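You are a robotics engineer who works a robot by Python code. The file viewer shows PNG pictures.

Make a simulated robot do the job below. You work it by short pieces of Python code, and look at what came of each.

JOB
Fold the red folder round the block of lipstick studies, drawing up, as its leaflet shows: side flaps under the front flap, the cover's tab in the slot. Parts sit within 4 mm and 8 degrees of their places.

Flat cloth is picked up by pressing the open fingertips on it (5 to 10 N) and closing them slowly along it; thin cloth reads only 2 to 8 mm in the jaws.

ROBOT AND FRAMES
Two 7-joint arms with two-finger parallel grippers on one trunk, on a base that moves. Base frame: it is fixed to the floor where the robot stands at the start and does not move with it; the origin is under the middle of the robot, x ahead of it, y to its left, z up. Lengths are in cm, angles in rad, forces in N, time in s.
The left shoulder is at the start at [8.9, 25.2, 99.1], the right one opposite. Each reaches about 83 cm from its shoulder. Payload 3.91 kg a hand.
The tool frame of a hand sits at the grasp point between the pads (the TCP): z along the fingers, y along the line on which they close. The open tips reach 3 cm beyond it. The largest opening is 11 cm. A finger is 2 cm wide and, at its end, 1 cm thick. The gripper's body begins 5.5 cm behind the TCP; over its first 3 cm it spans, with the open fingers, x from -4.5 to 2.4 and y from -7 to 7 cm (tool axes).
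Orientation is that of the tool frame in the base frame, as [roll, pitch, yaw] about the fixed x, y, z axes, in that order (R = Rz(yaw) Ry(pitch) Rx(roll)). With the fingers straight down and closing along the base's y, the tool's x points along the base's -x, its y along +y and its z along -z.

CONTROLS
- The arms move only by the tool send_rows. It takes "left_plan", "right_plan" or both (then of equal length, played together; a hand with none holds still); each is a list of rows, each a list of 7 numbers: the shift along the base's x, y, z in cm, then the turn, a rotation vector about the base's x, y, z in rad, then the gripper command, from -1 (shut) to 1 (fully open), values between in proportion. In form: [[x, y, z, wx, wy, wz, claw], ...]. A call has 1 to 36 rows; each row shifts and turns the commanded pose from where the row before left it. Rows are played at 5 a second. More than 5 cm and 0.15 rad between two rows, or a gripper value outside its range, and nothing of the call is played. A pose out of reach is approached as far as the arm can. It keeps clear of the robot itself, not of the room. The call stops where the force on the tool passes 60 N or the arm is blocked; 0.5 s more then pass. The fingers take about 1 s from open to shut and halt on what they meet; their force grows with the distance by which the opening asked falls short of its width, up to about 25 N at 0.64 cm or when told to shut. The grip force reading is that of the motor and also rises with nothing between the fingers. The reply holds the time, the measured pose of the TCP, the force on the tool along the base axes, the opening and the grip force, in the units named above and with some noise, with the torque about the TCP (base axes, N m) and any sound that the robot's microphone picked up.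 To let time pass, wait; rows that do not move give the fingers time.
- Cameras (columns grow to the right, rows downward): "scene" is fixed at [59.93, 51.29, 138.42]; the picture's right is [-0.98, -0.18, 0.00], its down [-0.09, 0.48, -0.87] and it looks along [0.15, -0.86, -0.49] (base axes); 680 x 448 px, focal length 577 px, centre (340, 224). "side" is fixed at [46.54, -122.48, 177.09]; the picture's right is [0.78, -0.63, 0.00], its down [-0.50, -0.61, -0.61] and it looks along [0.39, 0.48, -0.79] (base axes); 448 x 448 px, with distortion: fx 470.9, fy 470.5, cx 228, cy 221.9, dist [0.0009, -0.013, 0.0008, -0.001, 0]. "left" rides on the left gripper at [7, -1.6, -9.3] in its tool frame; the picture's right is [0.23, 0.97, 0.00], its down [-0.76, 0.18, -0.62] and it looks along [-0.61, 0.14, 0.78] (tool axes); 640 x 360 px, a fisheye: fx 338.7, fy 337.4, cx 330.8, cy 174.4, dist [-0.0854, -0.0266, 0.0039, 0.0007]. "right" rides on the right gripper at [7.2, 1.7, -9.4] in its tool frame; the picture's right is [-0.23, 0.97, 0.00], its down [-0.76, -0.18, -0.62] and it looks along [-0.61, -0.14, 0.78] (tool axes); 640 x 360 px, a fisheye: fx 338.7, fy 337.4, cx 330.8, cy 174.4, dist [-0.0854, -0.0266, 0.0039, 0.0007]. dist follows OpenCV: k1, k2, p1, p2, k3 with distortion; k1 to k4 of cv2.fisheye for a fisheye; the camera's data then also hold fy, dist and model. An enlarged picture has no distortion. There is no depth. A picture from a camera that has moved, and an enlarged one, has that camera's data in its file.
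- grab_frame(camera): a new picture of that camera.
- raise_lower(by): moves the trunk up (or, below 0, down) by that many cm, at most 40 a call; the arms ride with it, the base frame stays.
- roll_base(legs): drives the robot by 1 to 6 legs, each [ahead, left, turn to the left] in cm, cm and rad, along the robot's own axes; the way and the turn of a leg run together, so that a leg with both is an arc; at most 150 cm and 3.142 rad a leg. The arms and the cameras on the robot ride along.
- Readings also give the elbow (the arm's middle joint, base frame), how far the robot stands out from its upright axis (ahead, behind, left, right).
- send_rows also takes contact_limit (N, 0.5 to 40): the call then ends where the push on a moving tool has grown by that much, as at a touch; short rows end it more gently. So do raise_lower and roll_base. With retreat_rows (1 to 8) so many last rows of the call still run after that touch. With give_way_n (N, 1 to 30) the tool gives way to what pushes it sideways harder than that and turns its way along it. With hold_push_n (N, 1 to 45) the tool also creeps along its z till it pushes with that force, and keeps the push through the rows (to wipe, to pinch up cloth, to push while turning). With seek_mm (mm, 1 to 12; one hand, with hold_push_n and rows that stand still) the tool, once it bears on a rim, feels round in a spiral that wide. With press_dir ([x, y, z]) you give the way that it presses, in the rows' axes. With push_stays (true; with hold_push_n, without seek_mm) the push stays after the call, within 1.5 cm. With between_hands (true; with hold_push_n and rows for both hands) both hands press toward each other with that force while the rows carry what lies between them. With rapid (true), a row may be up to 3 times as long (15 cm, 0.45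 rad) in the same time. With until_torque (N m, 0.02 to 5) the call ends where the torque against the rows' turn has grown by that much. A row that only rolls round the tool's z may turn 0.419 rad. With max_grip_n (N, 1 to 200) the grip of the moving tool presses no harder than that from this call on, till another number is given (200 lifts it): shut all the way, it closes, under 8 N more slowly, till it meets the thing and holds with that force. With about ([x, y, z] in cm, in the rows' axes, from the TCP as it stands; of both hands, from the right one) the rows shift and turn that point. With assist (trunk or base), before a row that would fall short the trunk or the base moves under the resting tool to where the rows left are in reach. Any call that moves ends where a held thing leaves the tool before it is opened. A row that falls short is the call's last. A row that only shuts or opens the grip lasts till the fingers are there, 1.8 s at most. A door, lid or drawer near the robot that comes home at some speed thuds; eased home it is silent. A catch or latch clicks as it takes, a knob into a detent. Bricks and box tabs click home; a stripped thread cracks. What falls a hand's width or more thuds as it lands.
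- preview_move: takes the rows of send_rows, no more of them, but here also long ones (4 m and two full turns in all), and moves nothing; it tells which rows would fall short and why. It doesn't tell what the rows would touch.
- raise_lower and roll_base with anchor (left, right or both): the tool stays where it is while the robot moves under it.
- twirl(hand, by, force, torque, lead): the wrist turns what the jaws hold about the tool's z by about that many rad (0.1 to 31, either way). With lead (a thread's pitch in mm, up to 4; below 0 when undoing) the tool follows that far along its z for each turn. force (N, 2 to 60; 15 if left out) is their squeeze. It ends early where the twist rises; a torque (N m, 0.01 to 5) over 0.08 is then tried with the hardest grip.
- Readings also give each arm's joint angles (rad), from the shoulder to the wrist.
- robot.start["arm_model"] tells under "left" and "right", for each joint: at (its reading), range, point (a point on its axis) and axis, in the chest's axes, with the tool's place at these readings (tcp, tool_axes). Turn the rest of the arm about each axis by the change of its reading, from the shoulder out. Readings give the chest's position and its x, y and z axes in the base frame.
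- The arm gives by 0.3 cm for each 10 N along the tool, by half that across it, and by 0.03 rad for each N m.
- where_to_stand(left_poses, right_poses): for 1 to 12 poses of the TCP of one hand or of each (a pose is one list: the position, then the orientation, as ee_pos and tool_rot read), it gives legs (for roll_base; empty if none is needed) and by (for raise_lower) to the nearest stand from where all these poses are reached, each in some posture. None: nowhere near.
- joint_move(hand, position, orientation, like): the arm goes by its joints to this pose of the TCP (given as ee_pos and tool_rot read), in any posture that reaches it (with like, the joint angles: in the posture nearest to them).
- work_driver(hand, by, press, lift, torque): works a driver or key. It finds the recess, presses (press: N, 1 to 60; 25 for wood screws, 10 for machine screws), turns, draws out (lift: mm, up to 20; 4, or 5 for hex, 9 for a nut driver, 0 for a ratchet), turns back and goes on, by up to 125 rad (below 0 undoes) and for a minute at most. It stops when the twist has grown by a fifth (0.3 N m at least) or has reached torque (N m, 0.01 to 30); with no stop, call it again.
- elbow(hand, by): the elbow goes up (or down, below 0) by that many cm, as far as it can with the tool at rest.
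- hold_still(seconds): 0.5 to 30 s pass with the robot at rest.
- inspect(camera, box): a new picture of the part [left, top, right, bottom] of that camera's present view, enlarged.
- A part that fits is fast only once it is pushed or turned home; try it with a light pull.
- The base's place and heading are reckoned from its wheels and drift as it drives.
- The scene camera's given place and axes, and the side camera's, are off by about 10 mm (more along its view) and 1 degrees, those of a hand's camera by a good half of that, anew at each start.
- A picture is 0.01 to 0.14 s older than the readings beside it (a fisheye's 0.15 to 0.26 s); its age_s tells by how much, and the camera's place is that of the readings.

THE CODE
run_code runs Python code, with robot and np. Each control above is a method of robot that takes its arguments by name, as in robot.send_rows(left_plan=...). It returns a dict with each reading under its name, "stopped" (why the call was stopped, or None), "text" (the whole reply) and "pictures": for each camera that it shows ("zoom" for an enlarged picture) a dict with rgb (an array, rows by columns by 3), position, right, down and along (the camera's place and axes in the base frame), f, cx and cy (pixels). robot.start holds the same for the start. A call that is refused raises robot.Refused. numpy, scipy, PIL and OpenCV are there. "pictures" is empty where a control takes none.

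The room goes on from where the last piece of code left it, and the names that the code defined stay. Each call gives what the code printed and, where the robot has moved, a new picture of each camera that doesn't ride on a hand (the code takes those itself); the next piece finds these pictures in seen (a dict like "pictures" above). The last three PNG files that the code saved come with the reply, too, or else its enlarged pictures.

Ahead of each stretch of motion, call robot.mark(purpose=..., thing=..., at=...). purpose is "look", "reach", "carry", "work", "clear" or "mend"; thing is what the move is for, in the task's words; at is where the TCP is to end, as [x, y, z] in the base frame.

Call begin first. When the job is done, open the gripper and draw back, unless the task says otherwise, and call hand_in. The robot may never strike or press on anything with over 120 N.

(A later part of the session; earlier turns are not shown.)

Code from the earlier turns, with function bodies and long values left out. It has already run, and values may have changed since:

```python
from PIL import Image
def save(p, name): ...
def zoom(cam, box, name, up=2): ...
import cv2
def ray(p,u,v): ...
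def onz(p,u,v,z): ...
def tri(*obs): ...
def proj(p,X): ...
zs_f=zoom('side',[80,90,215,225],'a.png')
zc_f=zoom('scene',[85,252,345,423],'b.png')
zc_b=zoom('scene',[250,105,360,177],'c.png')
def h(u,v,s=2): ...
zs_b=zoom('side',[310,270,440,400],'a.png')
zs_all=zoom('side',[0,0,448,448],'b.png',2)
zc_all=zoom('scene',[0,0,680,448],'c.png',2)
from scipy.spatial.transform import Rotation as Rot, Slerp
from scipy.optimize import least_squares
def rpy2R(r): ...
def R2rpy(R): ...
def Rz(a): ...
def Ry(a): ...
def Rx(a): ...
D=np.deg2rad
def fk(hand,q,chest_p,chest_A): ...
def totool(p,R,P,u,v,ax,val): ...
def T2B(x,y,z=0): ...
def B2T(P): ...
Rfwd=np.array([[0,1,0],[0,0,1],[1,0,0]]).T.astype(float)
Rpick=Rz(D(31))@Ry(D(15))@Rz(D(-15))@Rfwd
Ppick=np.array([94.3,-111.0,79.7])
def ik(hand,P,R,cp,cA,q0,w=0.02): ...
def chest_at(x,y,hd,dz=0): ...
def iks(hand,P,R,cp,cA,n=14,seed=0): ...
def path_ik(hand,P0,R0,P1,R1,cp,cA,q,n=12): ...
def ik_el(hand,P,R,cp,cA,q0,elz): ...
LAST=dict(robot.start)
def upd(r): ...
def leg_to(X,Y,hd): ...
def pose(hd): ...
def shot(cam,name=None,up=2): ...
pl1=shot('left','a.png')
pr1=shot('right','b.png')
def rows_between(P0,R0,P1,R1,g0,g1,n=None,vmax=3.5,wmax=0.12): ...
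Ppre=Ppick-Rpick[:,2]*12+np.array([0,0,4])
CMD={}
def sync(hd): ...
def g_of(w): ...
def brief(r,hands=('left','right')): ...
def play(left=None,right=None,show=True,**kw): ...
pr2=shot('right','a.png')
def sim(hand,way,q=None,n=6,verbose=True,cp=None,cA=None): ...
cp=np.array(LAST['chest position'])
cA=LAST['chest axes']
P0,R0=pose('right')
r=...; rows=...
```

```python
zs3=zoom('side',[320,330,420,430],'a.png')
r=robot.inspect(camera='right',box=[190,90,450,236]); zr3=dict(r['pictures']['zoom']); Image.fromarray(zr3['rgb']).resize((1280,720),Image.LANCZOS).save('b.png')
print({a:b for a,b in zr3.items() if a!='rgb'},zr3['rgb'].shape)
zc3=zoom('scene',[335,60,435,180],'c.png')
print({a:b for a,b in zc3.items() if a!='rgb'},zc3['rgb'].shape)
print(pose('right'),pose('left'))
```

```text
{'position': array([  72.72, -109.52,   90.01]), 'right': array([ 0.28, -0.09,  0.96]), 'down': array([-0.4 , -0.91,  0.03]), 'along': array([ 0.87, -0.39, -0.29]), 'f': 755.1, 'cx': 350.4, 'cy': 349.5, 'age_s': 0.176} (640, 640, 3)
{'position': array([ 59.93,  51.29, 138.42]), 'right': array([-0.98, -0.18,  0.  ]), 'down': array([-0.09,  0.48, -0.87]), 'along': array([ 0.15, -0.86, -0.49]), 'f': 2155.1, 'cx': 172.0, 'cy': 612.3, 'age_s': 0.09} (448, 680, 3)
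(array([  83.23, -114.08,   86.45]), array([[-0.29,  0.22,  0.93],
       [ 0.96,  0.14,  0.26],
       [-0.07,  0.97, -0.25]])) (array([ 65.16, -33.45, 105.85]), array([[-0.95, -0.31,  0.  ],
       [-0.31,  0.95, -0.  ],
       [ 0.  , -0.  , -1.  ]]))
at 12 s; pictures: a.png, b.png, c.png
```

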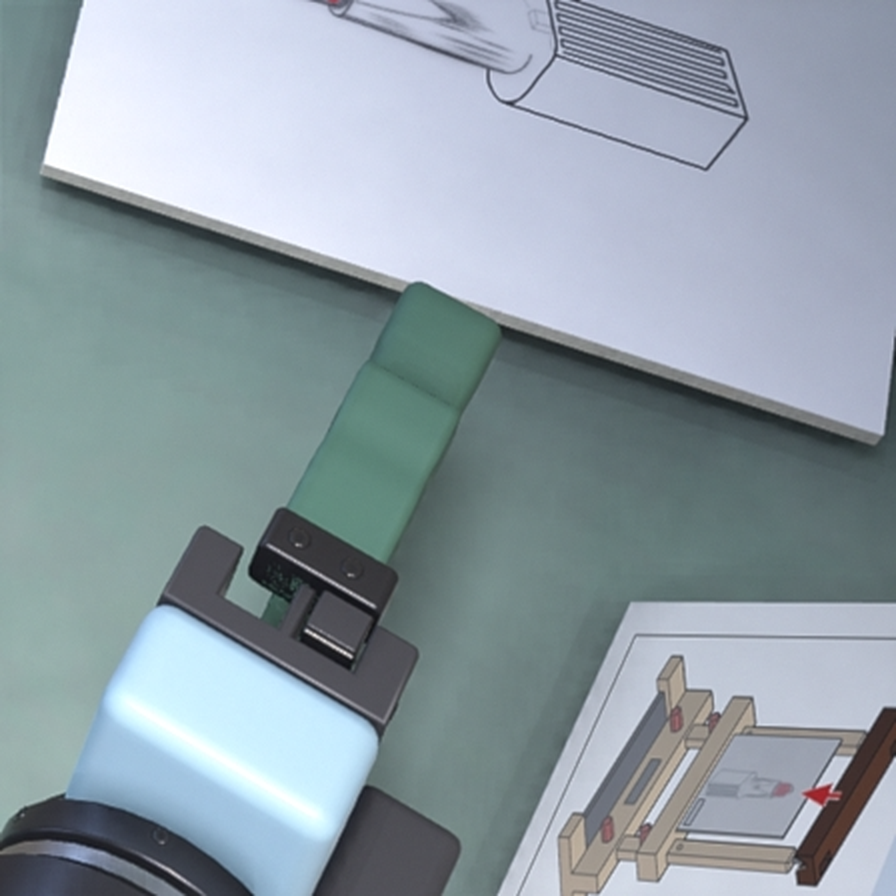

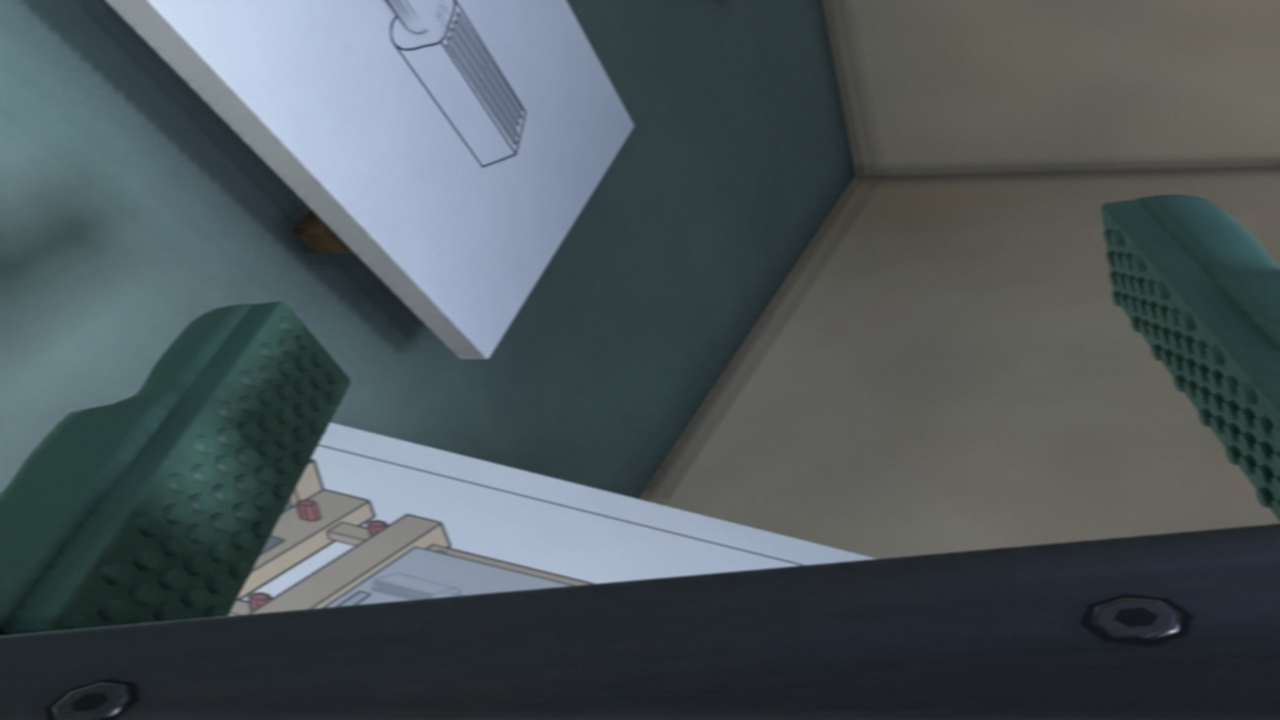

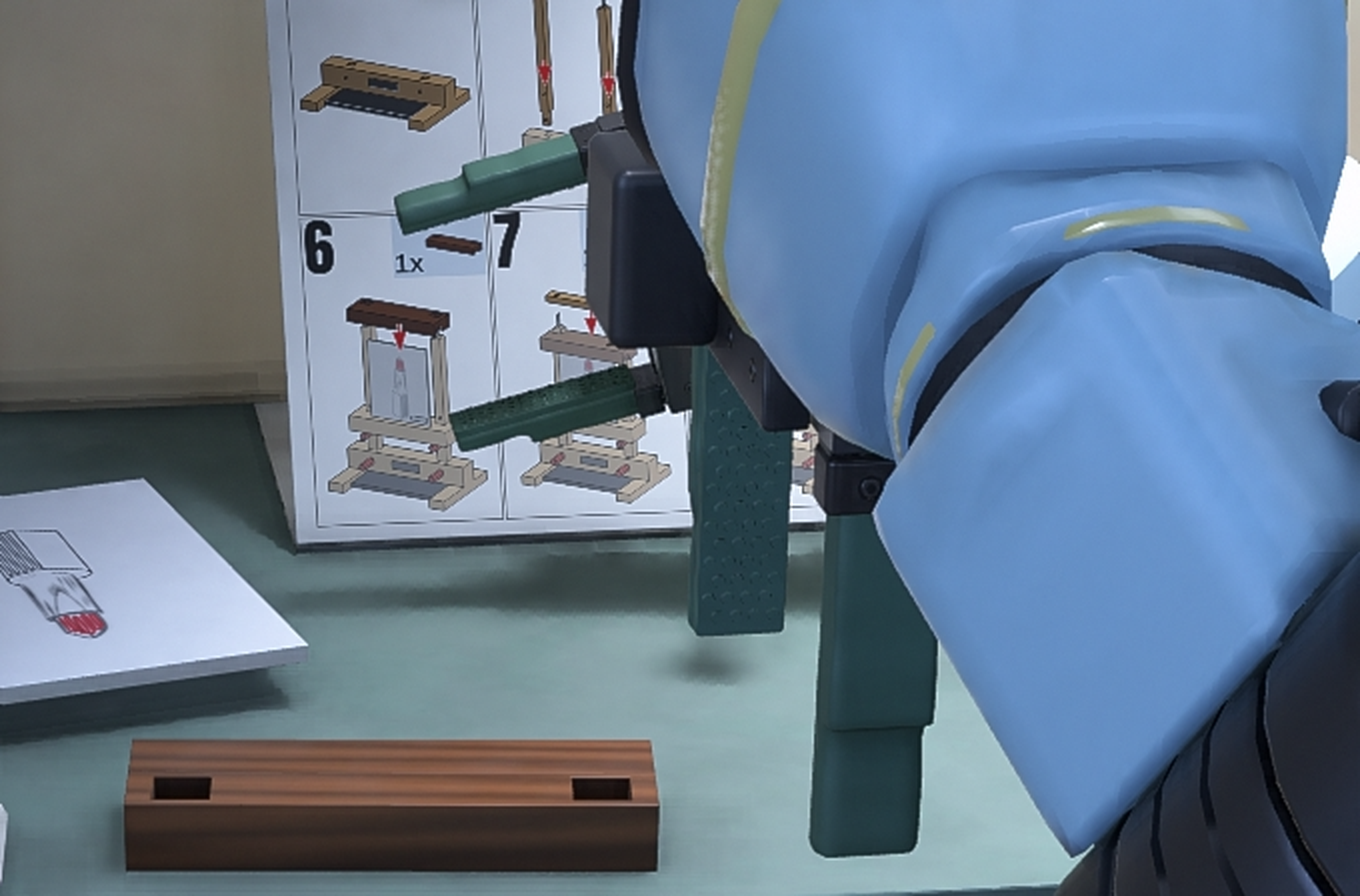

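```python
def zshot(cam,box,name=None,up=2):
    r=robot.inspect(camera=cam,box=box); p=dict(r['pictures']['zoom']); p['cam']=cam; p['t']=LAST['t']; p['base']=list(LAST['robot x, y, heading'])
    if cam in('left','right'): p['P'],p['R']=pose(cam); p['w']=LAST[cam+'_gripper_width']
    if name:
        im=Image.fromarray(np.asarray(p['rgb']).astype(np.uint8)); im.resize((int(im.width*up),int(im.height*up)),Image.LANCZOS).save(name)
    return p
zr3['cam']='right'; zr3['P'],zr3['R']=pose('right')
for z,c in[(zs_f,'side'),(zs_b,'side'),(zs_all,'side'),(zs3,'side'),(zc_f,'scene'),(zc_b,'scene'),(zc_all,'scene'),(zc3,'scene')]: z['cam']=c
zl3=zshot('left',[180,10,470,290],'a.png')
zr3b=zshot('right',[170,0,340,170],'b.png')
print(zl3['rgb'].shape,zr3b['rgb'].shape)
```

```text
(640, 640, 3) (640, 640, 3)
at 12 s; pictures: a.png, b.png
```

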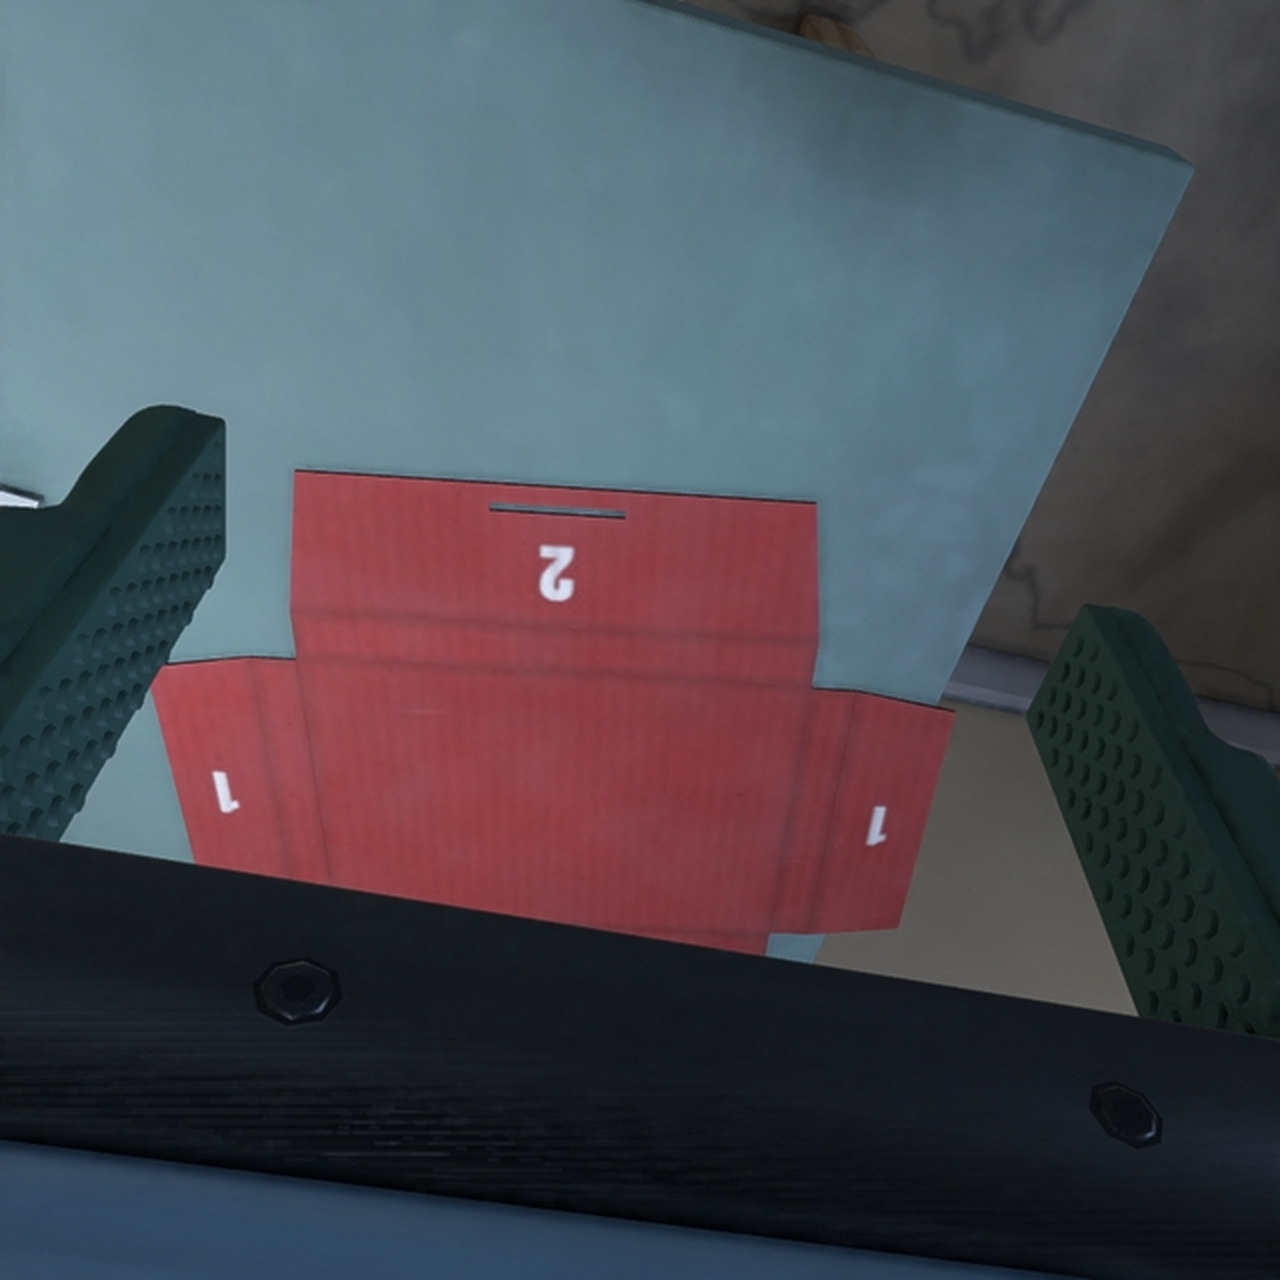

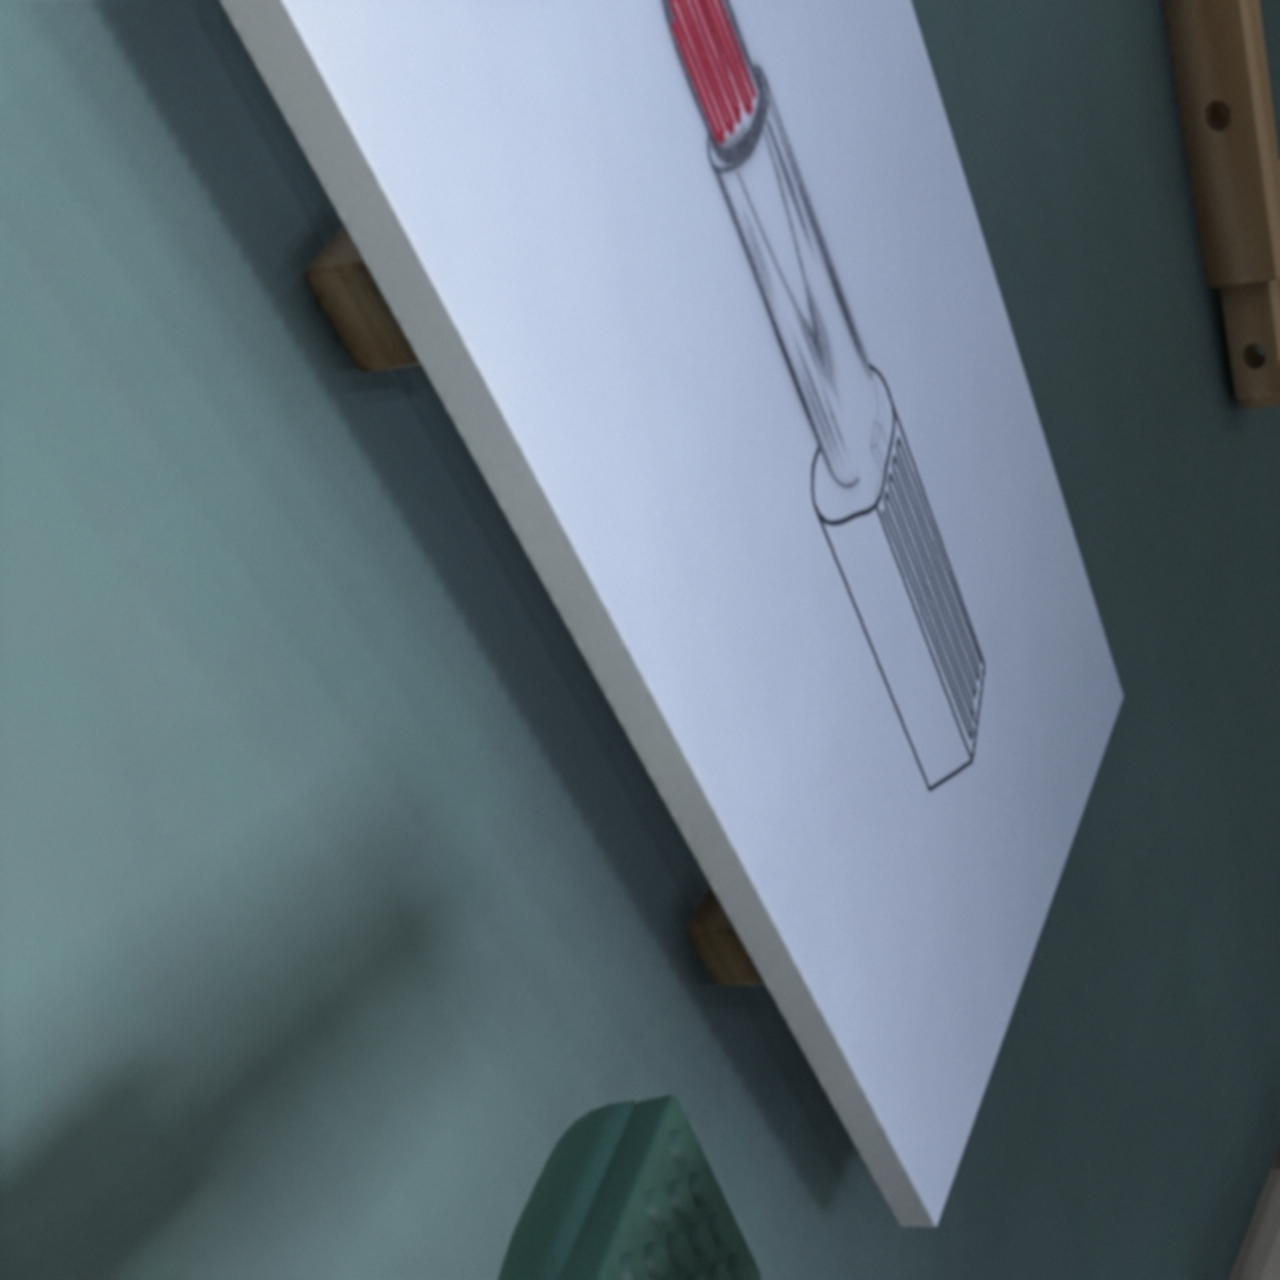

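```python
OBS=[]  # (pic, name or ('tool',hand,P,R,w,sx,sy,dy), u, v, sigma px)
def add(p,d,s=2,sig=0.6):
    for k,(u,v) in d.items(): OBS.append((p,k,*h(u,v,s),sig))
fp={'frontL':((68,625),(1307,468)),'frontR':((457,755),(1158,128)),'baseFL':((154,490),(1050,545)),'baseFR':((574,627),(921,152)),
'baseBL':((328,287),(541,649)),'baseBR':((729,408),(497,224)),'sideLF':((50,440),(1066,697)),'sideLB':((206,264),(585,801)),'sideRF':((713,655),(873,63)),
'covL1':((436,156),(154,725)),'covL2':((509,147),(85,668)),'covR2':((786,224),(111,341)),'covR1':((823,267),(178,278))}
add(zs_f,{k:v[0] for k,v in fp.items()},sig=0.8); add(zc_f,{k:v[1] for k,v in fp.items()},sig=0.8)
add(zl3,{'frontR':(295,471),'frontL':(817,503),'baseFR':(296,659),'baseFL':(813,689),'sideLF':(955,712),'sideLB':(898,927),'baseBL':(768,934),'tc':(1195,167)},sig=0.8)
add(zs_b,{'b1':(192,174),'b2':(795,352),'b3':(750,746),'b4':(101,540),'d1':(611,542),'d2':(644,503)},sig=0.8)
add(zc_b,{'b1':(468,597),'b2':(244,307),'b3':(781,238),'b4':(1053,513),'d1':(639,326),'d2':(565,324),'b4b':(1054,541),'b1b':(469,623)},sig=1)
add(zr3b,{'b2':(1125,695),'b3':(938,1226),'b3b':(901,1226),'d1':(930,790),'d2':(972,761),'bat1':(307,271),'bat2':(359,369),'bat3':(690,932),'bat4':(713,984)},sig=1)
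add(pr2,{'b1':(613,221),'b2':(576,467),'b4':(407,297),'leafBR':(611,99),'leafTR':(1042,302)},sig=0.8)
add(pr1,{'frontL':(1168,165),'frontR':(995,217),'sideLF':(1212,237),'ic':(368,100),'b4':(203,259),'b1':(296,380),'b2':(199,439),'b3':(124,346),'leafBL':(886,279),'leafBR':(354,337)},sig=0.8)
add(zs_all,{'tc':(71,409),'ic':(470,656),'tw':(335,188),'leafTL':(424,217),'leafTR':(717,368),'leafBL':(364,419),'leafBR':(616,575)},sig=0.7)
add(zc_all,{'tc':(862,741),'ic':(732,365),'tw':(45,809),'leafTL':(397,266),'leafTR':(461,148),'leafBL':(573,500),'leafBR':(590,338)},sig=0.7)
def addtool(p,hand,P,R,w,sx,sy,u,v,dy=0,sig=1): OBS.append((p,('tool',hand,P,R,w,sx,sy,dy),u,v,sig))
PR,RR=pose('right'); PL,RL=pose('left'); wr=8.35; wl=10.99
hs=lambda x,y:((x+.5)/2-.5,(y+.5)/1.125-.5)
for (sx,sy),uv in {(1,-1):(283,302),(-1,-1):(350,381),(1,1):(1102,207)}.items(): addtool(zr3,'right',PR,RR,wr,sx,sy,*hs(*uv),sig=1.5)
addtool(zs3,'right',PR,RR,wr,0,1,*h(460,303),dy=0.8,sig=2)
for (sx,sy),uv in {(1,1):(404,234),(1,-1):(453,431),(-1,-1):(449,414)}.items(): addtool(zc3,'right',PR,RR,wr,sx,sy,*h(*uv),sig=1)
for (sx,sy),uv in {(-1,-1):(696,635),(1,-1):(783,631)}.items(): addtool(zc3,'left',PL,RL,wl,sx,sy,*h(*uv),sig=1)
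for (sx,sy),uv in {(1,-1):(225,418),(-1,-1):(226,556),(1,1):(1085,603),(-1,1):(1026,712)}.items(): addtool(zl3,'left',PL,RL,wl,sx,sy,*h(*uv),sig=1.5)
CAMS=['scene','side','left','right']; CAL={c:np.zeros(6) for c in CAMS}
def corr(p,cal=None):
    c=(CAL if cal is None else cal)[p['cam']]; q=dict(p)
    A=np.array([p['right'],p['down'],p['along']],float).T
    A2=A@Rot.from_rotvec(c[3:]).as_matrix()
    q['position']=np.array(p['position'])+A@c[:3]; q['right'],q['down'],q['along']=A2.T
    return q
names=sorted({o[1] for o in OBS if isinstance(o[1],str)})
def init(n):
    ob=[(o[0],o[2],o[3]) for o in OBS if o[1]==n]
    return tri(*ob)[0] if len(ob)>1 else onz(*ob[0],73.6 if n.startswith('bat') else 75.8)
x0=np.r_[np.zeros(24),1.0,3.0,73.6,0.2,76.6,0.8,np.concatenate([init(n) for n in names])]
def unpack(x): return {c:x[6*i:6*i+6] for i,c in enumerate(CAMS)},x[24:30],{n:x[30+3*i:33+3*i] for i,n in enumerate(names)}
def resid(x,verbose=False):
    cal,(hw,tz,zt,th,zb,tb),pts=unpack(x); res=[]; cache={}
    for p,k,u,v,sg in OBS:
        if id(p) not in cache: cache[id(p)]=corr(p,cal)
        if isinstance(k,str): X=pts[k]
        else:
            _,hd,P,R,w,sx,sy,dy=k; X=P+R@np.array([sx*hw,sy*(w/2+dy),tz])
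        e=(proj(cache[id(p)],X)[0]-[u,v])/sg; res+=list(e)
        if verbose and np.abs(e).max()>1.8: print(p['cam'],k if isinstance(k,str) else (k[1],k[5:]),e*sg)
    for c in CAMS:
        s=1 if c in('scene','side') else .55
        res+=list(cal[c][:3]/s)+list(cal[c][3:]/(D(1)*s))
    res+=[(hw-1)/.05,(tz-3)/.05,(th-.18)/.03]
    for n in fp: res.append((pts[n][2]-zt-th)/.04)
    for n in['tc','ic','tw','bat1','bat2','bat3','bat4']: res.append((pts[n][2]-zt)/.05)
    for n in['b1','b2','b3','b4','d1','d2']: res.append((pts[n][2]-zb)/.02)
    for n in['b1','b3','b4']: res+=list((pts[n]-pts[n+'b']-[0,0,tb])/.01)
    return np.array(res)
s=least_squares(resid,x0,loss='soft_l1'); resid(s.x,True)
CAL,par,PT=unpack(s.x); print(s.cost,par)
for c in CAMS: print(c,CAL[c][:3],np.rad2deg(CAL[c][3:]))
for n in names: print(n,PT[n],B2T(PT[n]))
nr=np.linalg.norm
print('block',nr(PT['b1']-PT['b2']),nr(PT['b3']-PT['b4']),nr(PT['b2']-PT['b3']),nr(PT['b1']-PT['b4']))
print('base',nr(PT['baseFL']-PT['baseFR']),nr(PT['baseBL']-PT['baseBR']),nr(PT['baseFL']-PT['baseBL']),nr(PT['baseFR']-PT['baseBR']))
```

```text
side b4 [ 0.06 -2.04]
right b1 [0.96 1.61]
right b4 [2.79 2.48]
side leafBR [-0.47  2.53]
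side ('right', (0, 1, 0.8)) [-4.68 -0.99]
scene ('right', (1, 1, 0)) [-0.17  2.26]
42.49794103506284 [ 0.94  2.95 73.96  0.19 76.48  0.66]
scene [0.7  0.22 0.86] [ 0.05 -0.23  0.2 ]
side [-0.46 -0.07  0.2 ] [-0.1  -0.39  0.81]
left [ 0.36  0.52 -1.48] [-0.2  -0.69 -0.21]
right [-0.01 -0.24 -1.33] [ 0.19 -0.04  0.12]
b1 [100.84 -95.07  76.48] [ 19.13 -15.55  76.48]
b1b [100.85 -95.07  75.82] [ 19.13 -15.55  75.82]
b2 [ 111.27 -112.66   76.48] [ 23.96 -35.42  76.48]
b3 [  99.14 -119.82   76.48] [ 10.26 -38.71  76.48]
b3b [  99.14 -119.82   75.82] [ 10.26 -38.71  75.82]
b4 [  88.69 -102.25   76.47] [  5.41 -18.85  76.47]
b4b [  88.69 -102.25   75.81] [  5.41 -18.85  75.81]
baseBL [ 94.52 -10.5   74.13] [37.83 67.17 74.13]
baseBR [104.54 -30.09  74.13] [41.68 45.51 74.13]
baseFL [ 80.85 -17.3   74.16] [22.77 64.67 74.16]
baseFR [ 90.93 -36.9   74.14] [26.67 42.98 74.14]
bat1 [  92.37 -105.7    73.96] [  7.92 -23.24  73.96]
bat2 [  92.86 -106.69   73.96] [  8.1  -24.32  73.96]
bat3 [  97.44 -114.37   73.96] [ 10.23 -33.01  73.96]
bat4 [  97.8  -115.27   73.96] [ 10.3  -33.98  73.96]
covL1 [104.13  -5.63  74.15] [48.45 69.01 74.15]
covL2 [107.33  -7.41  74.13] [50.99 66.37 74.13]
covR1 [114.07 -25.12  74.15] [52.24 47.47 74.15]
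covR2 [114.53 -21.48  74.17] [53.75 50.81 74.17]
d1 [ 101.2  -112.96   76.49] [ 14.23 -32.76  76.49]
d2 [ 103.06 -112.78   76.48] [ 16.06 -33.13  76.48]
frontL [ 73.67 -22.15  74.15] [14.49 62.13 74.15]
frontR [ 82.71 -39.86  74.16] [17.95 42.55 74.16]
ic [ 77.33 -84.9   73.96] [-0.38  1.05 73.96]
leafBL [ 88.75 -47.87  74.69] [21.38 33.12 74.69]
leafBR [ 97.36 -88.84  74.54] [17.62 -8.57 74.54]
leafTL [103.4  -44.62 100.58] [ 36.34  31.95 100.58]
leafTR [111.99 -85.69 100.31] [ 32.54  -9.84 100.31]
sideLB [90.86 -5.11 74.12] [35.92 73.4  74.12]
sideLF [ 78.74 -11.24  74.14] [22.53 71.08 74.14]
sideRF [ 94.58 -42.33  74.16] [28.57 36.71 74.16]
tc [ 57.73 -18.36  73.95] [ 0.35 70.42 73.95]
tw [116.18  -0.96  73.95] [61.33 69.95 73.95]
block 20.449900176869725 20.443775650905334 14.090691518397174 14.116457571334898
base 22.044968951050528 22.00237231962119 15.267692982177248 15.219390690355011
at 12 s; pictures: none, as the robot has not moved
```

```python
ZT=73.96
eb=(PT['b3']-PT['b4']); eb[2]=0; eb/=nr(eb); nb=np.array([-eb[1],eb[0],0]); hb=np.arctan2(nb[1],nb[0]); print(np.rad2deg(hb))
Mb=(PT['b3']+PT['b4'])/2
Rpick=Rz(hb)@Ry(D(14))@Rz(D(-14))@Rfwd
W=8.3
def pick_pose(depth,c):
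    padtip=Rpick@np.array([0,-W/2,3.0])
    low=min((Rpick@np.array([sx,-W/2-1,3.0]))[2] for sx in(-1,1))
    P=Mb-eb*0.2+nb*depth-padtip; P[2]=ZT+c-low
    return P
def go(hd,P,R=None,w=None,n=None,vmax=3.5,wmax=0.12,meas=False):
    P0,R0,g0=CMD[hd]
    if meas: P0,R0=pose(hd)
    return rows_between(P0,R0,np.array(P,float),R0 if R is None else R,g0,g0 if w is None else g_of(w),n,vmax,wmax)
sync('right')
P1=pick_pose(-1.2,0.8); print(P1,pick_pose(2.1,0.25))
r=play(right=go('right',P1,Rpick,vmax=2.2),contact_limit=None) if False else play(right=go('right',P1,Rpick,vmax=2.0))
print(pose('right')[0]-P1)
z=zshot('right',[150,40,370,260],'a.png'); zr4=z
z2=zshot('scene',[290,110,400,182],'b.png')
```

```text
30.73546745727426
[  90.84 -111.78   80.52] [  93.68 -110.09   79.97]
t 13.5 stopped=None
 right P[  90.52 -111.71   80.73] T[  4.39 -28.44  80.73] rpy[1.808, 0.061, 1.862] F[0.1, -0.5, 0.5] tq[-0.01, 0.01, -0.01] w8.35 gf0.1
    q[ 0.09  1.04  0.82  1.22  2.24 -0.71  0.28] elbowT[-36.2   -6.77  85.55] 
right joints allow a turn about the tool's z of: [2.967, -3.316] chest [32.62, -48.95, 100.45]
[-0.32  0.07  0.21]
at 14 s; pictures: scene, side, a.png, b.png
```

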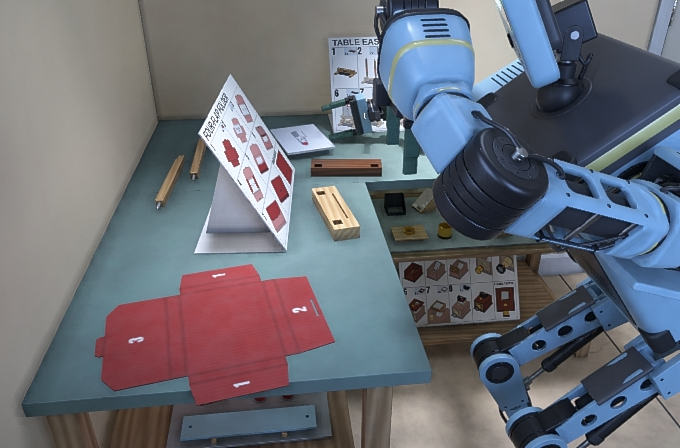

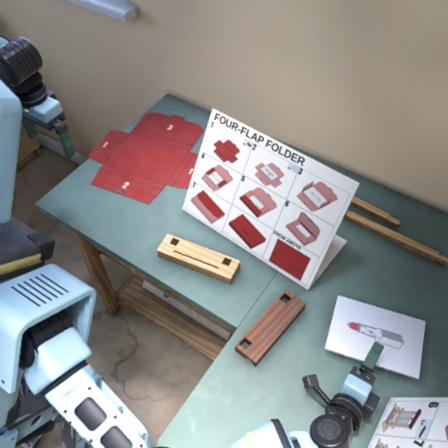

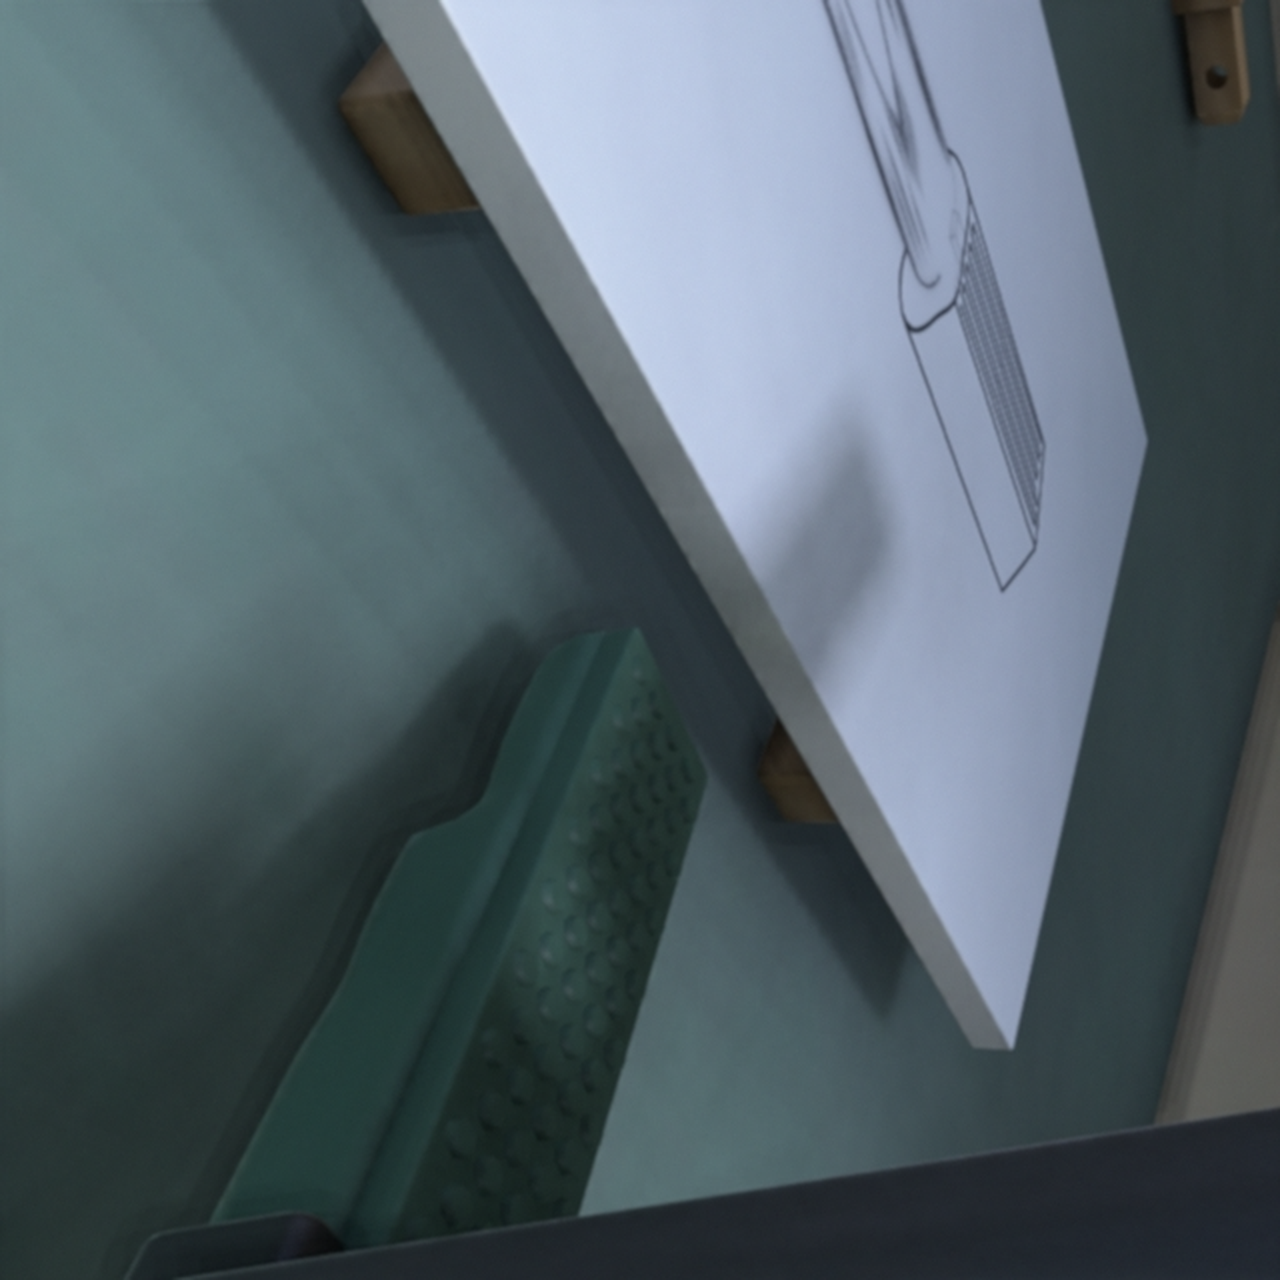

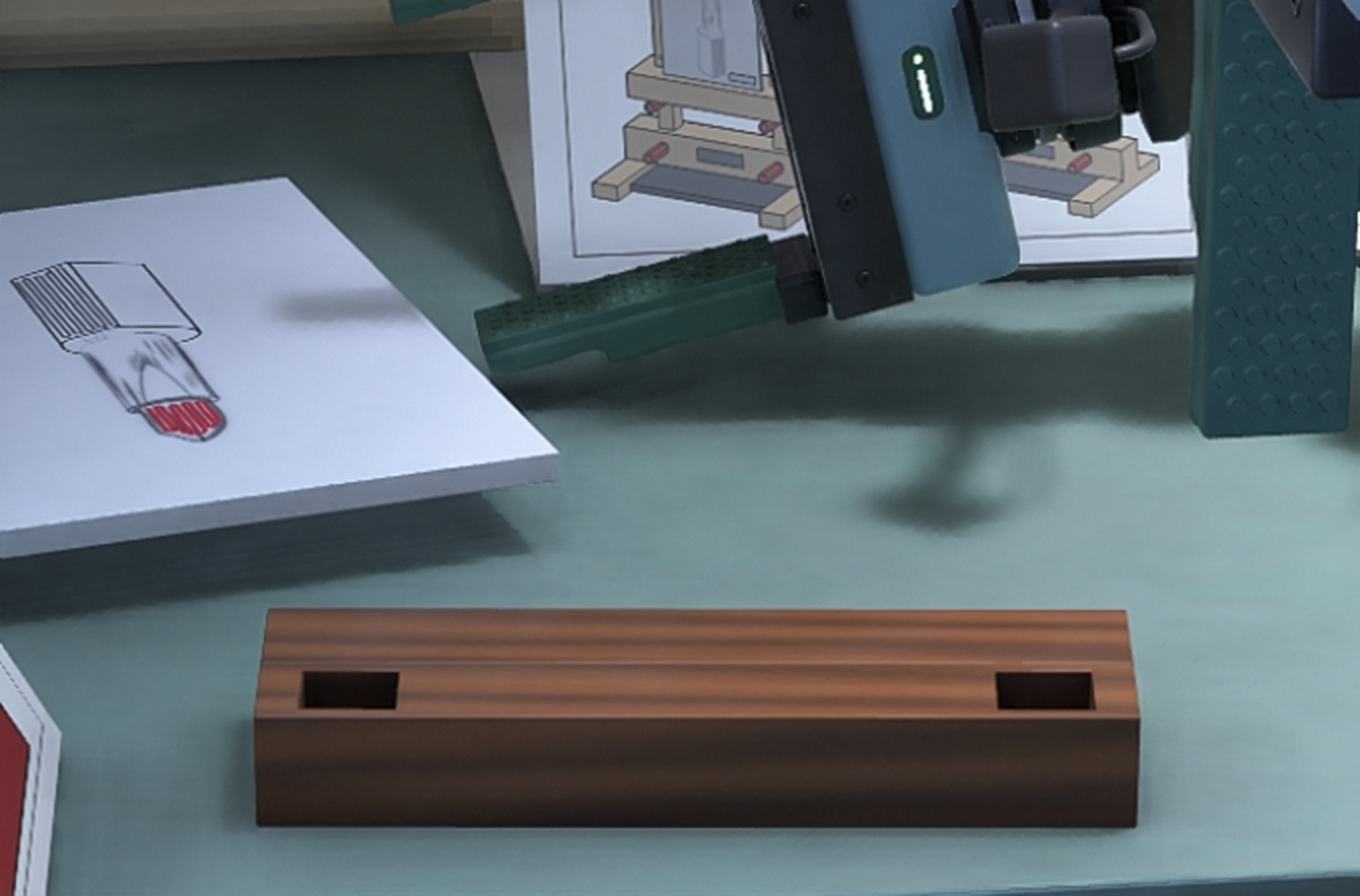

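```python
add(zr4,{'b2':(1148,441),'b3':(1013,1049),'b3b':(974,1047),'d1':(1003,591),'d2':(1036,546),'bat1':(339,99),'bat2':(401,212),'bat3':(759,770),'bat4':(779,821)},sig=1)
PR,RR=pose('right')
for (sx,sy),uv in {(1,-1):(638,628),(-1,-1):(708,775)}.items(): addtool(zr4,'right',PR,RR,8.35,sx,sy,*h(*uv),sig=1.5)
for (sx,sy),uv in {(1,-1):(482,343),(-1,-1):(474,312),(1,1):(395,25)}.items(): addtool(z2,'right',PR,RR,8.35,sx,sy,*h(*uv),sig=1.5)
s=least_squares(resid,s.x,loss='soft_l1'); resid(s.x,True)
CAL,par,PT=unpack(s.x); print(s.cost,par)
for c in CAMS: print(c,CAL[c][:3],np.rad2deg(CAL[c][3:]))
for n in ['b1','b2','b3','b4','b3b','bat1','bat3']: print(n,PT[n])
print(PR+RR@[1,-W/2,3],PR+RR@[-1,-W/2,3],PR+RR@[1,-W/2-1,3])
```

```text
left sideLB [0.19 1.54]
right b3 [-2.57 -0.77]
right d1 [-3.51 -1.73]
right d2 [-2.69 -0.96]
right bat1 [-6.03 -1.94]
right bat2 [-5.41 -0.97]
right bat4 [-2.48  0.51]
right b1 [1.08 2.2 ]
right b4 [2.68 2.42]
right frontR [0.38 1.91]
right b4 [1.6  0.46]
right b1 [ 2.37 -0.47]
right b2 [ 3.11 -0.49]
right b3 [3.09 0.22]
right leafBR [2.61 0.15]
side leafBR [-0.84  2.62]
right ('right', (1, -1, 0)) [-5.83 -3.21]
right ('right', (-1, -1, 0)) [-6.07 -4.43]
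right ('right', (1, 1, 0)) [-19.73  -2.89]
scene ('right', (1, 1, 0)) [0.03 2.47]
right b2 [2.8  2.13]
right d2 [1.03 3.08]
right bat1 [2.32 1.04]
right bat2 [2.92 0.7 ]
right ('right', (1, -1, 0)) [3.07 0.61]
124.88859523256153 [ 0.94  2.95 73.76  0.19 76.46  0.66]
scene [0.65 0.37 0.68] [ 0.09 -0.15 -0.11]
side [-0.21  0.38  0.62] [ 0.05 -0.55  0.65]
left [ 0.3   0.6  -1.46] [ 0.12 -0.49 -0.28]
right [ 0.43  0.04 -1.65] [ 0.81 -0.64 -0.1 ]
b1 [100.75 -94.95  76.45]
b2 [ 111.17 -112.37   76.46]
b3 [  99.11 -119.68   76.47]
b4 [  88.61 -102.23   76.45]
b3b [  99.11 -119.68   75.81]
bat1 [  92.38 -105.44   73.75]
bat3 [  97.67 -114.31   73.75]
[  92.18 -110.47   75.94] [  92.75 -112.39   76.06] [  91.97 -110.6    74.97]
at 14 s; pictures: none, as the robot has not moved
```

```python
r=upd(robot.hold_still(seconds=0.6)); brief(r,['right'])
zr5=zshot('right',[150,40,370,260],'a.png')
a=cv2.cvtColor(zr4['rgb'],cv2.COLOR_RGB2GRAY); b=cv2.cvtColor(zr5['rgb'],cv2.COLOR_RGB2GRAY)
pts=np.array([h(*uv) for uv in [(1148,441),(1013,1049),(974,1047),(1003,591),(1036,546),(339,99),(401,212),(759,770),(779,821),(638,628),(708,775)]],np.float32)
n,stt,_=cv2.calcOpticalFlowPyrLK(a,b,pts,None,winSize=(31,31)); print(n-pts)
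print(zr4['position'],zr5['position'],zr4['f'],zr4['cx'],zr4['cy'],zr5['age_s'])
for p in (zr3,zr4,zr5,zl3,pr1,pr2,pl1):
    print(p['cam'],p['R'].T@(np.array(p['position'])-p['P']),np.round(p['R'].T@np.array(p['along']),3).tolist())
```

```text
t 14.1 stopped=None
 right P[  90.51 -111.71   80.72] T[  4.38 -28.44  80.72] rpy[1.808, 0.061, 1.862] F[0.1, 0.1, -0.2] tq[0.02, 0.01, 0.01] w8.35 gf0.0
    q[ 0.09  1.04  0.82  1.22  2.24 -0.71  0.28] elbowT[-36.2   -6.77  85.55]  chest [32.64, -48.96, 100.45]
[[ 1.9  -0.2 ]
 [ 1.99 -0.36]
 [ 1.97 -0.37]
 [ 2.21 -0.39]
 [ 2.16 -0.28]
 [ 4.01 -0.26]
 [ 3.37 -0.37]
 [ 2.29 -0.72]
 [ 1.88 -0.94]
 [ 0.03 -0.13]
 [ 0.39 -2.04]]
[  79.99 -107.12   83.93] [  79.99 -107.12   83.92] 794.9 538.1 399.8 0.163
right [ 7.13  1.7  -9.5 ] [-0.606, -0.141, 0.783]
right [ 7.21  1.48 -9.38] [-0.607, -0.14, 0.782]
right [ 7.21  1.49 -9.37] [-0.607, -0.141, 0.782]
left [ 7.11 -1.69 -9.26] [-0.606, 0.143, 0.782]
right [ 7.26  1.68 -9.26] [-0.608, -0.143, 0.781]
right [ 6.99  1.63 -9.36] [-0.606, -0.143, 0.782]
left [ 7.06 -1.7  -9.27] [-0.606, 0.141, 0.783]
at 14 s; pictures: scene, side, a.png
```

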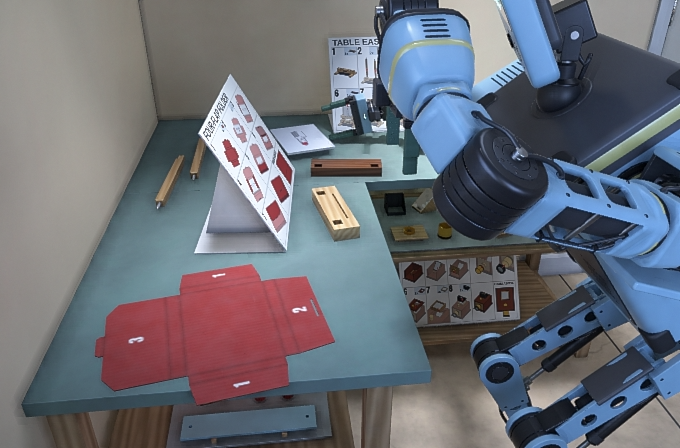

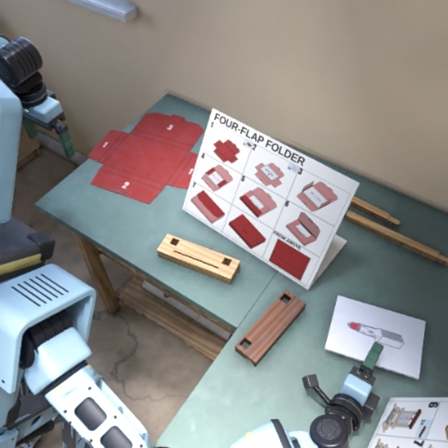

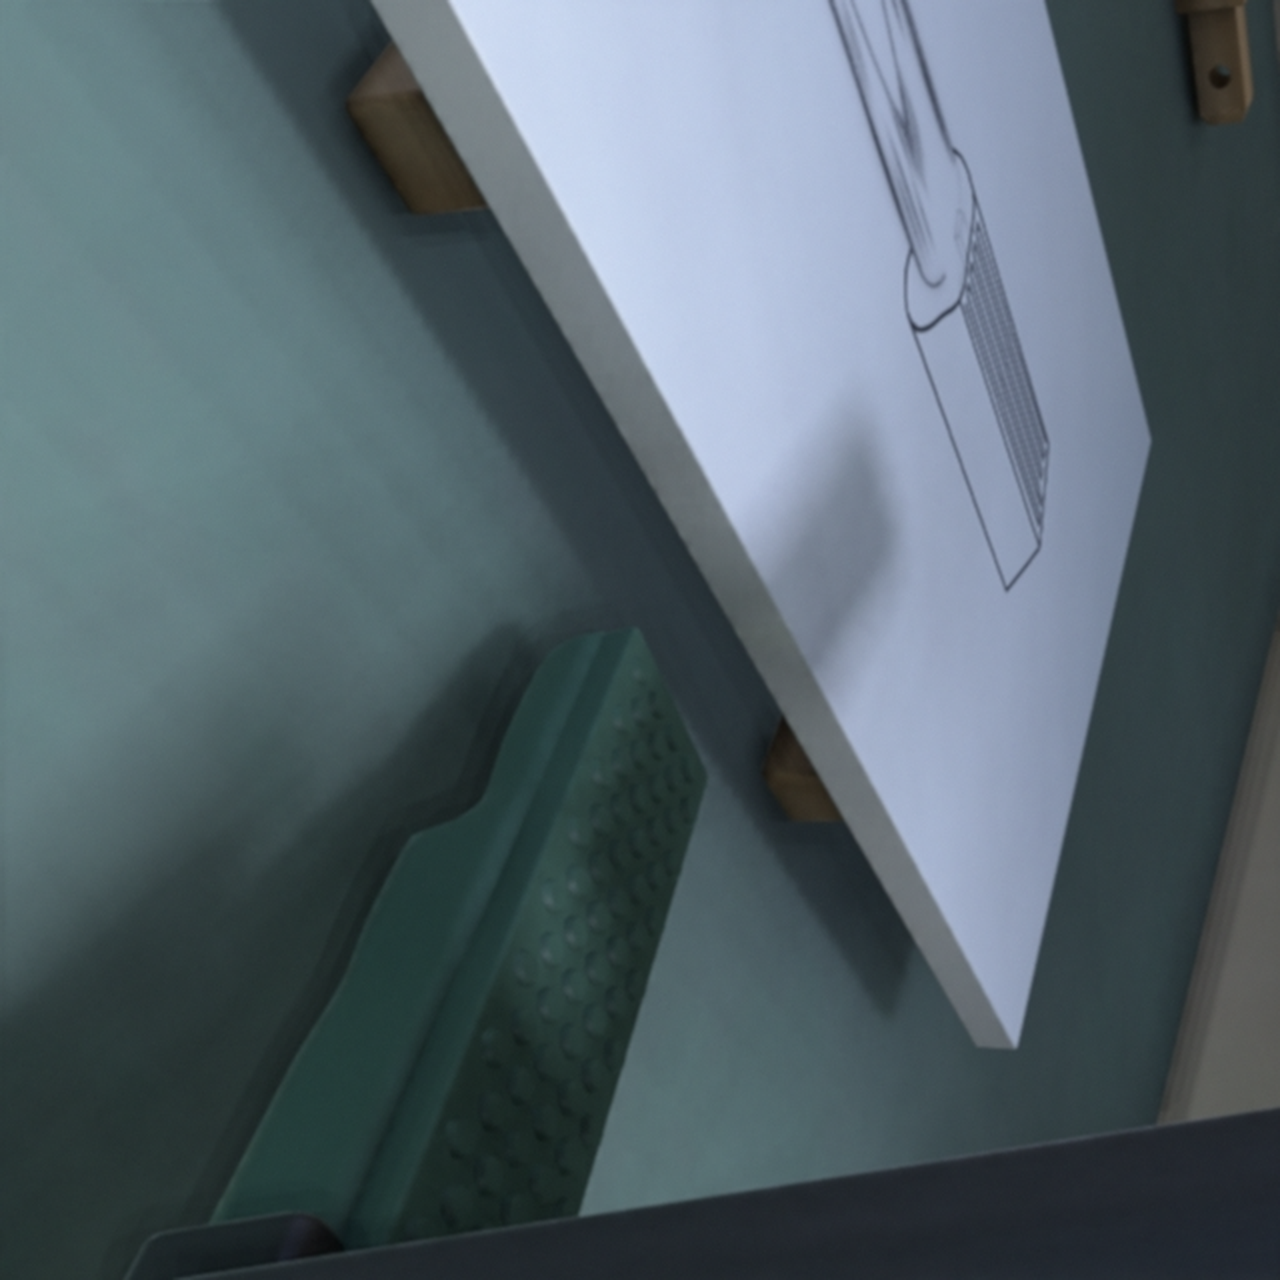

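```python
def camA(p): return np.array([p['right'],p['down'],p['along']],float).T
TN={'right':np.array([7.15,1.66,-9.37]),'left':np.array([7.05,-1.65,-9.3])}
AN={'right':Rot.from_matrix([p['R'].T@camA(p) for p in(zr3,zr4,zr5,pr1,pr2)]).mean().as_matrix(),'left':Rot.from_matrix([p['R'].T@camA(p) for p in(zl3,pl1)]).mean().as_matrix()}
def tcp_of(p):
    hd=p['cam']; R=Rot.from_matrix(camA(p)@AN[hd].T).as_matrix(); return np.array(p['position'])-R@TN[hd],R
new=[]
for p,k,u,v,sg in OBS:
    if not isinstance(k,str):
        src={'left':zl3,'right':zr3 if (p is zr3 or p is zs3 or p is zc3) else zr4}[k[1]]
        P,R=tcp_of(src); k=(k[0],k[1],P,R)+k[4:]
    elif p is zr4:
        i=int(np.argmin(nr(pts-[u,v],axis=1))); u,v=n[i]; p=zr5
    elif p is zr3b or p is pr2: sg=sg*2.5
    new.append((p,k,u,v,sg))
OBS=new
s=least_squares(resid,s.x,loss='soft_l1'); resid(s.x,True)
CAL,par,PT=unpack(s.x); print(s.cost,par)
for c in CAMS: print(c,CAL[c][:3],np.rad2deg(CAL[c][3:]))
for k in ['b1','b2','b3','b4','b3b','bat1','bat3']: print(k,PT[k])
PR,RR=tcp_of(zr5);print(PR,PR+RR@[1,-W/2,3],PR+RR@[-1,-W/2,3],PR+RR@[1,-W/2-1,3])
```

```text
right b2 [-4.86 -3.09]
right b3 [-5.17 -3.17]
right b3b [-4.57 -3.53]
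right d1 [-6.24 -5.05]
right d2 [-5.55 -4.78]
right bat1 [-9.93 -5.26]
right bat2 [-10.28  -4.38]
right bat3 [-4.96 -2.53]
right bat4 [-6.23 -1.92]
right frontR [0.4  1.44]
side leafBR [-0.32  2.57]
right ('right', (1, 1, 0)) [-3.77 -1.18]
scene ('right', (1, 1, 0)) [1.5  3.22]
61.18597807869092 [ 0.94  2.99 73.75  0.19 76.43  0.66]
scene [0.65 0.43 0.47] [ 0.08 -0.14 -0.08]
side [-0.1   0.49  0.66] [ 0.11 -0.63  0.69]
left [ 0.22  0.44 -1.46] [-0.09 -0.27 -0.21]
right [ 0.09 -0.02 -1.44] [ 0.72 -0.09  0.02]
b1 [100.73 -94.89  76.42]
b2 [ 111.13 -112.33   76.42]
b3 [  99.06 -119.57   76.44]
b4 [  88.58 -102.16   76.42]
b3b [  99.06 -119.57   75.77]
bat1 [  92.32 -105.5    73.74]
bat3 [  97.61 -114.25   73.74]
[  90.46 -111.68   80.55] [  92.11 -110.44   75.76] [  92.69 -112.36   75.89] [  91.91 -110.57   74.79]
at 14 s; pictures: none, as the robot has not moved
```

```python
ZT=73.75
eb=(PT['b3']-PT['b4']); eb[2]=0; eb/=nr(eb); nb=np.array([-eb[1],eb[0],0])
g=CMD['right'][2]; up=np.array([0,0,1.])
rows=[list(nb*0.5-up*0.4)+[0,0,0,g],list(nb*0.6-up*0.3)+[0,0,0,g]]+[list(nb*0.7)+[0,0,0,g]]*4
r=play(right=rows,contact_limit=4)
zr6=zshot('right',[150,40,370,260],'a.png',1.4); print(tcp_of(zr6)[0])
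```

```text
t 16.2 stopped=None
 right P[  94.02 -109.85   79.94] T[  8.28 -27.69  79.94] rpy[1.808, 0.061, 1.862] F[-0.7, 0.3, -0.7] tq[0.01, 0.01, -0.01] w8.35 gf0.2
    q[ 0.22  1.1   0.64  1.18  2.27 -0.64  0.27] elbowT[-33.68  -7.27  85.54] 
right joints allow a turn about the tool's z of: [2.967, -3.316] chest [32.63, -48.96, 100.37]
[  93.93 -109.72   79.94]
at 16 s; pictures: scene, side, a.png
```

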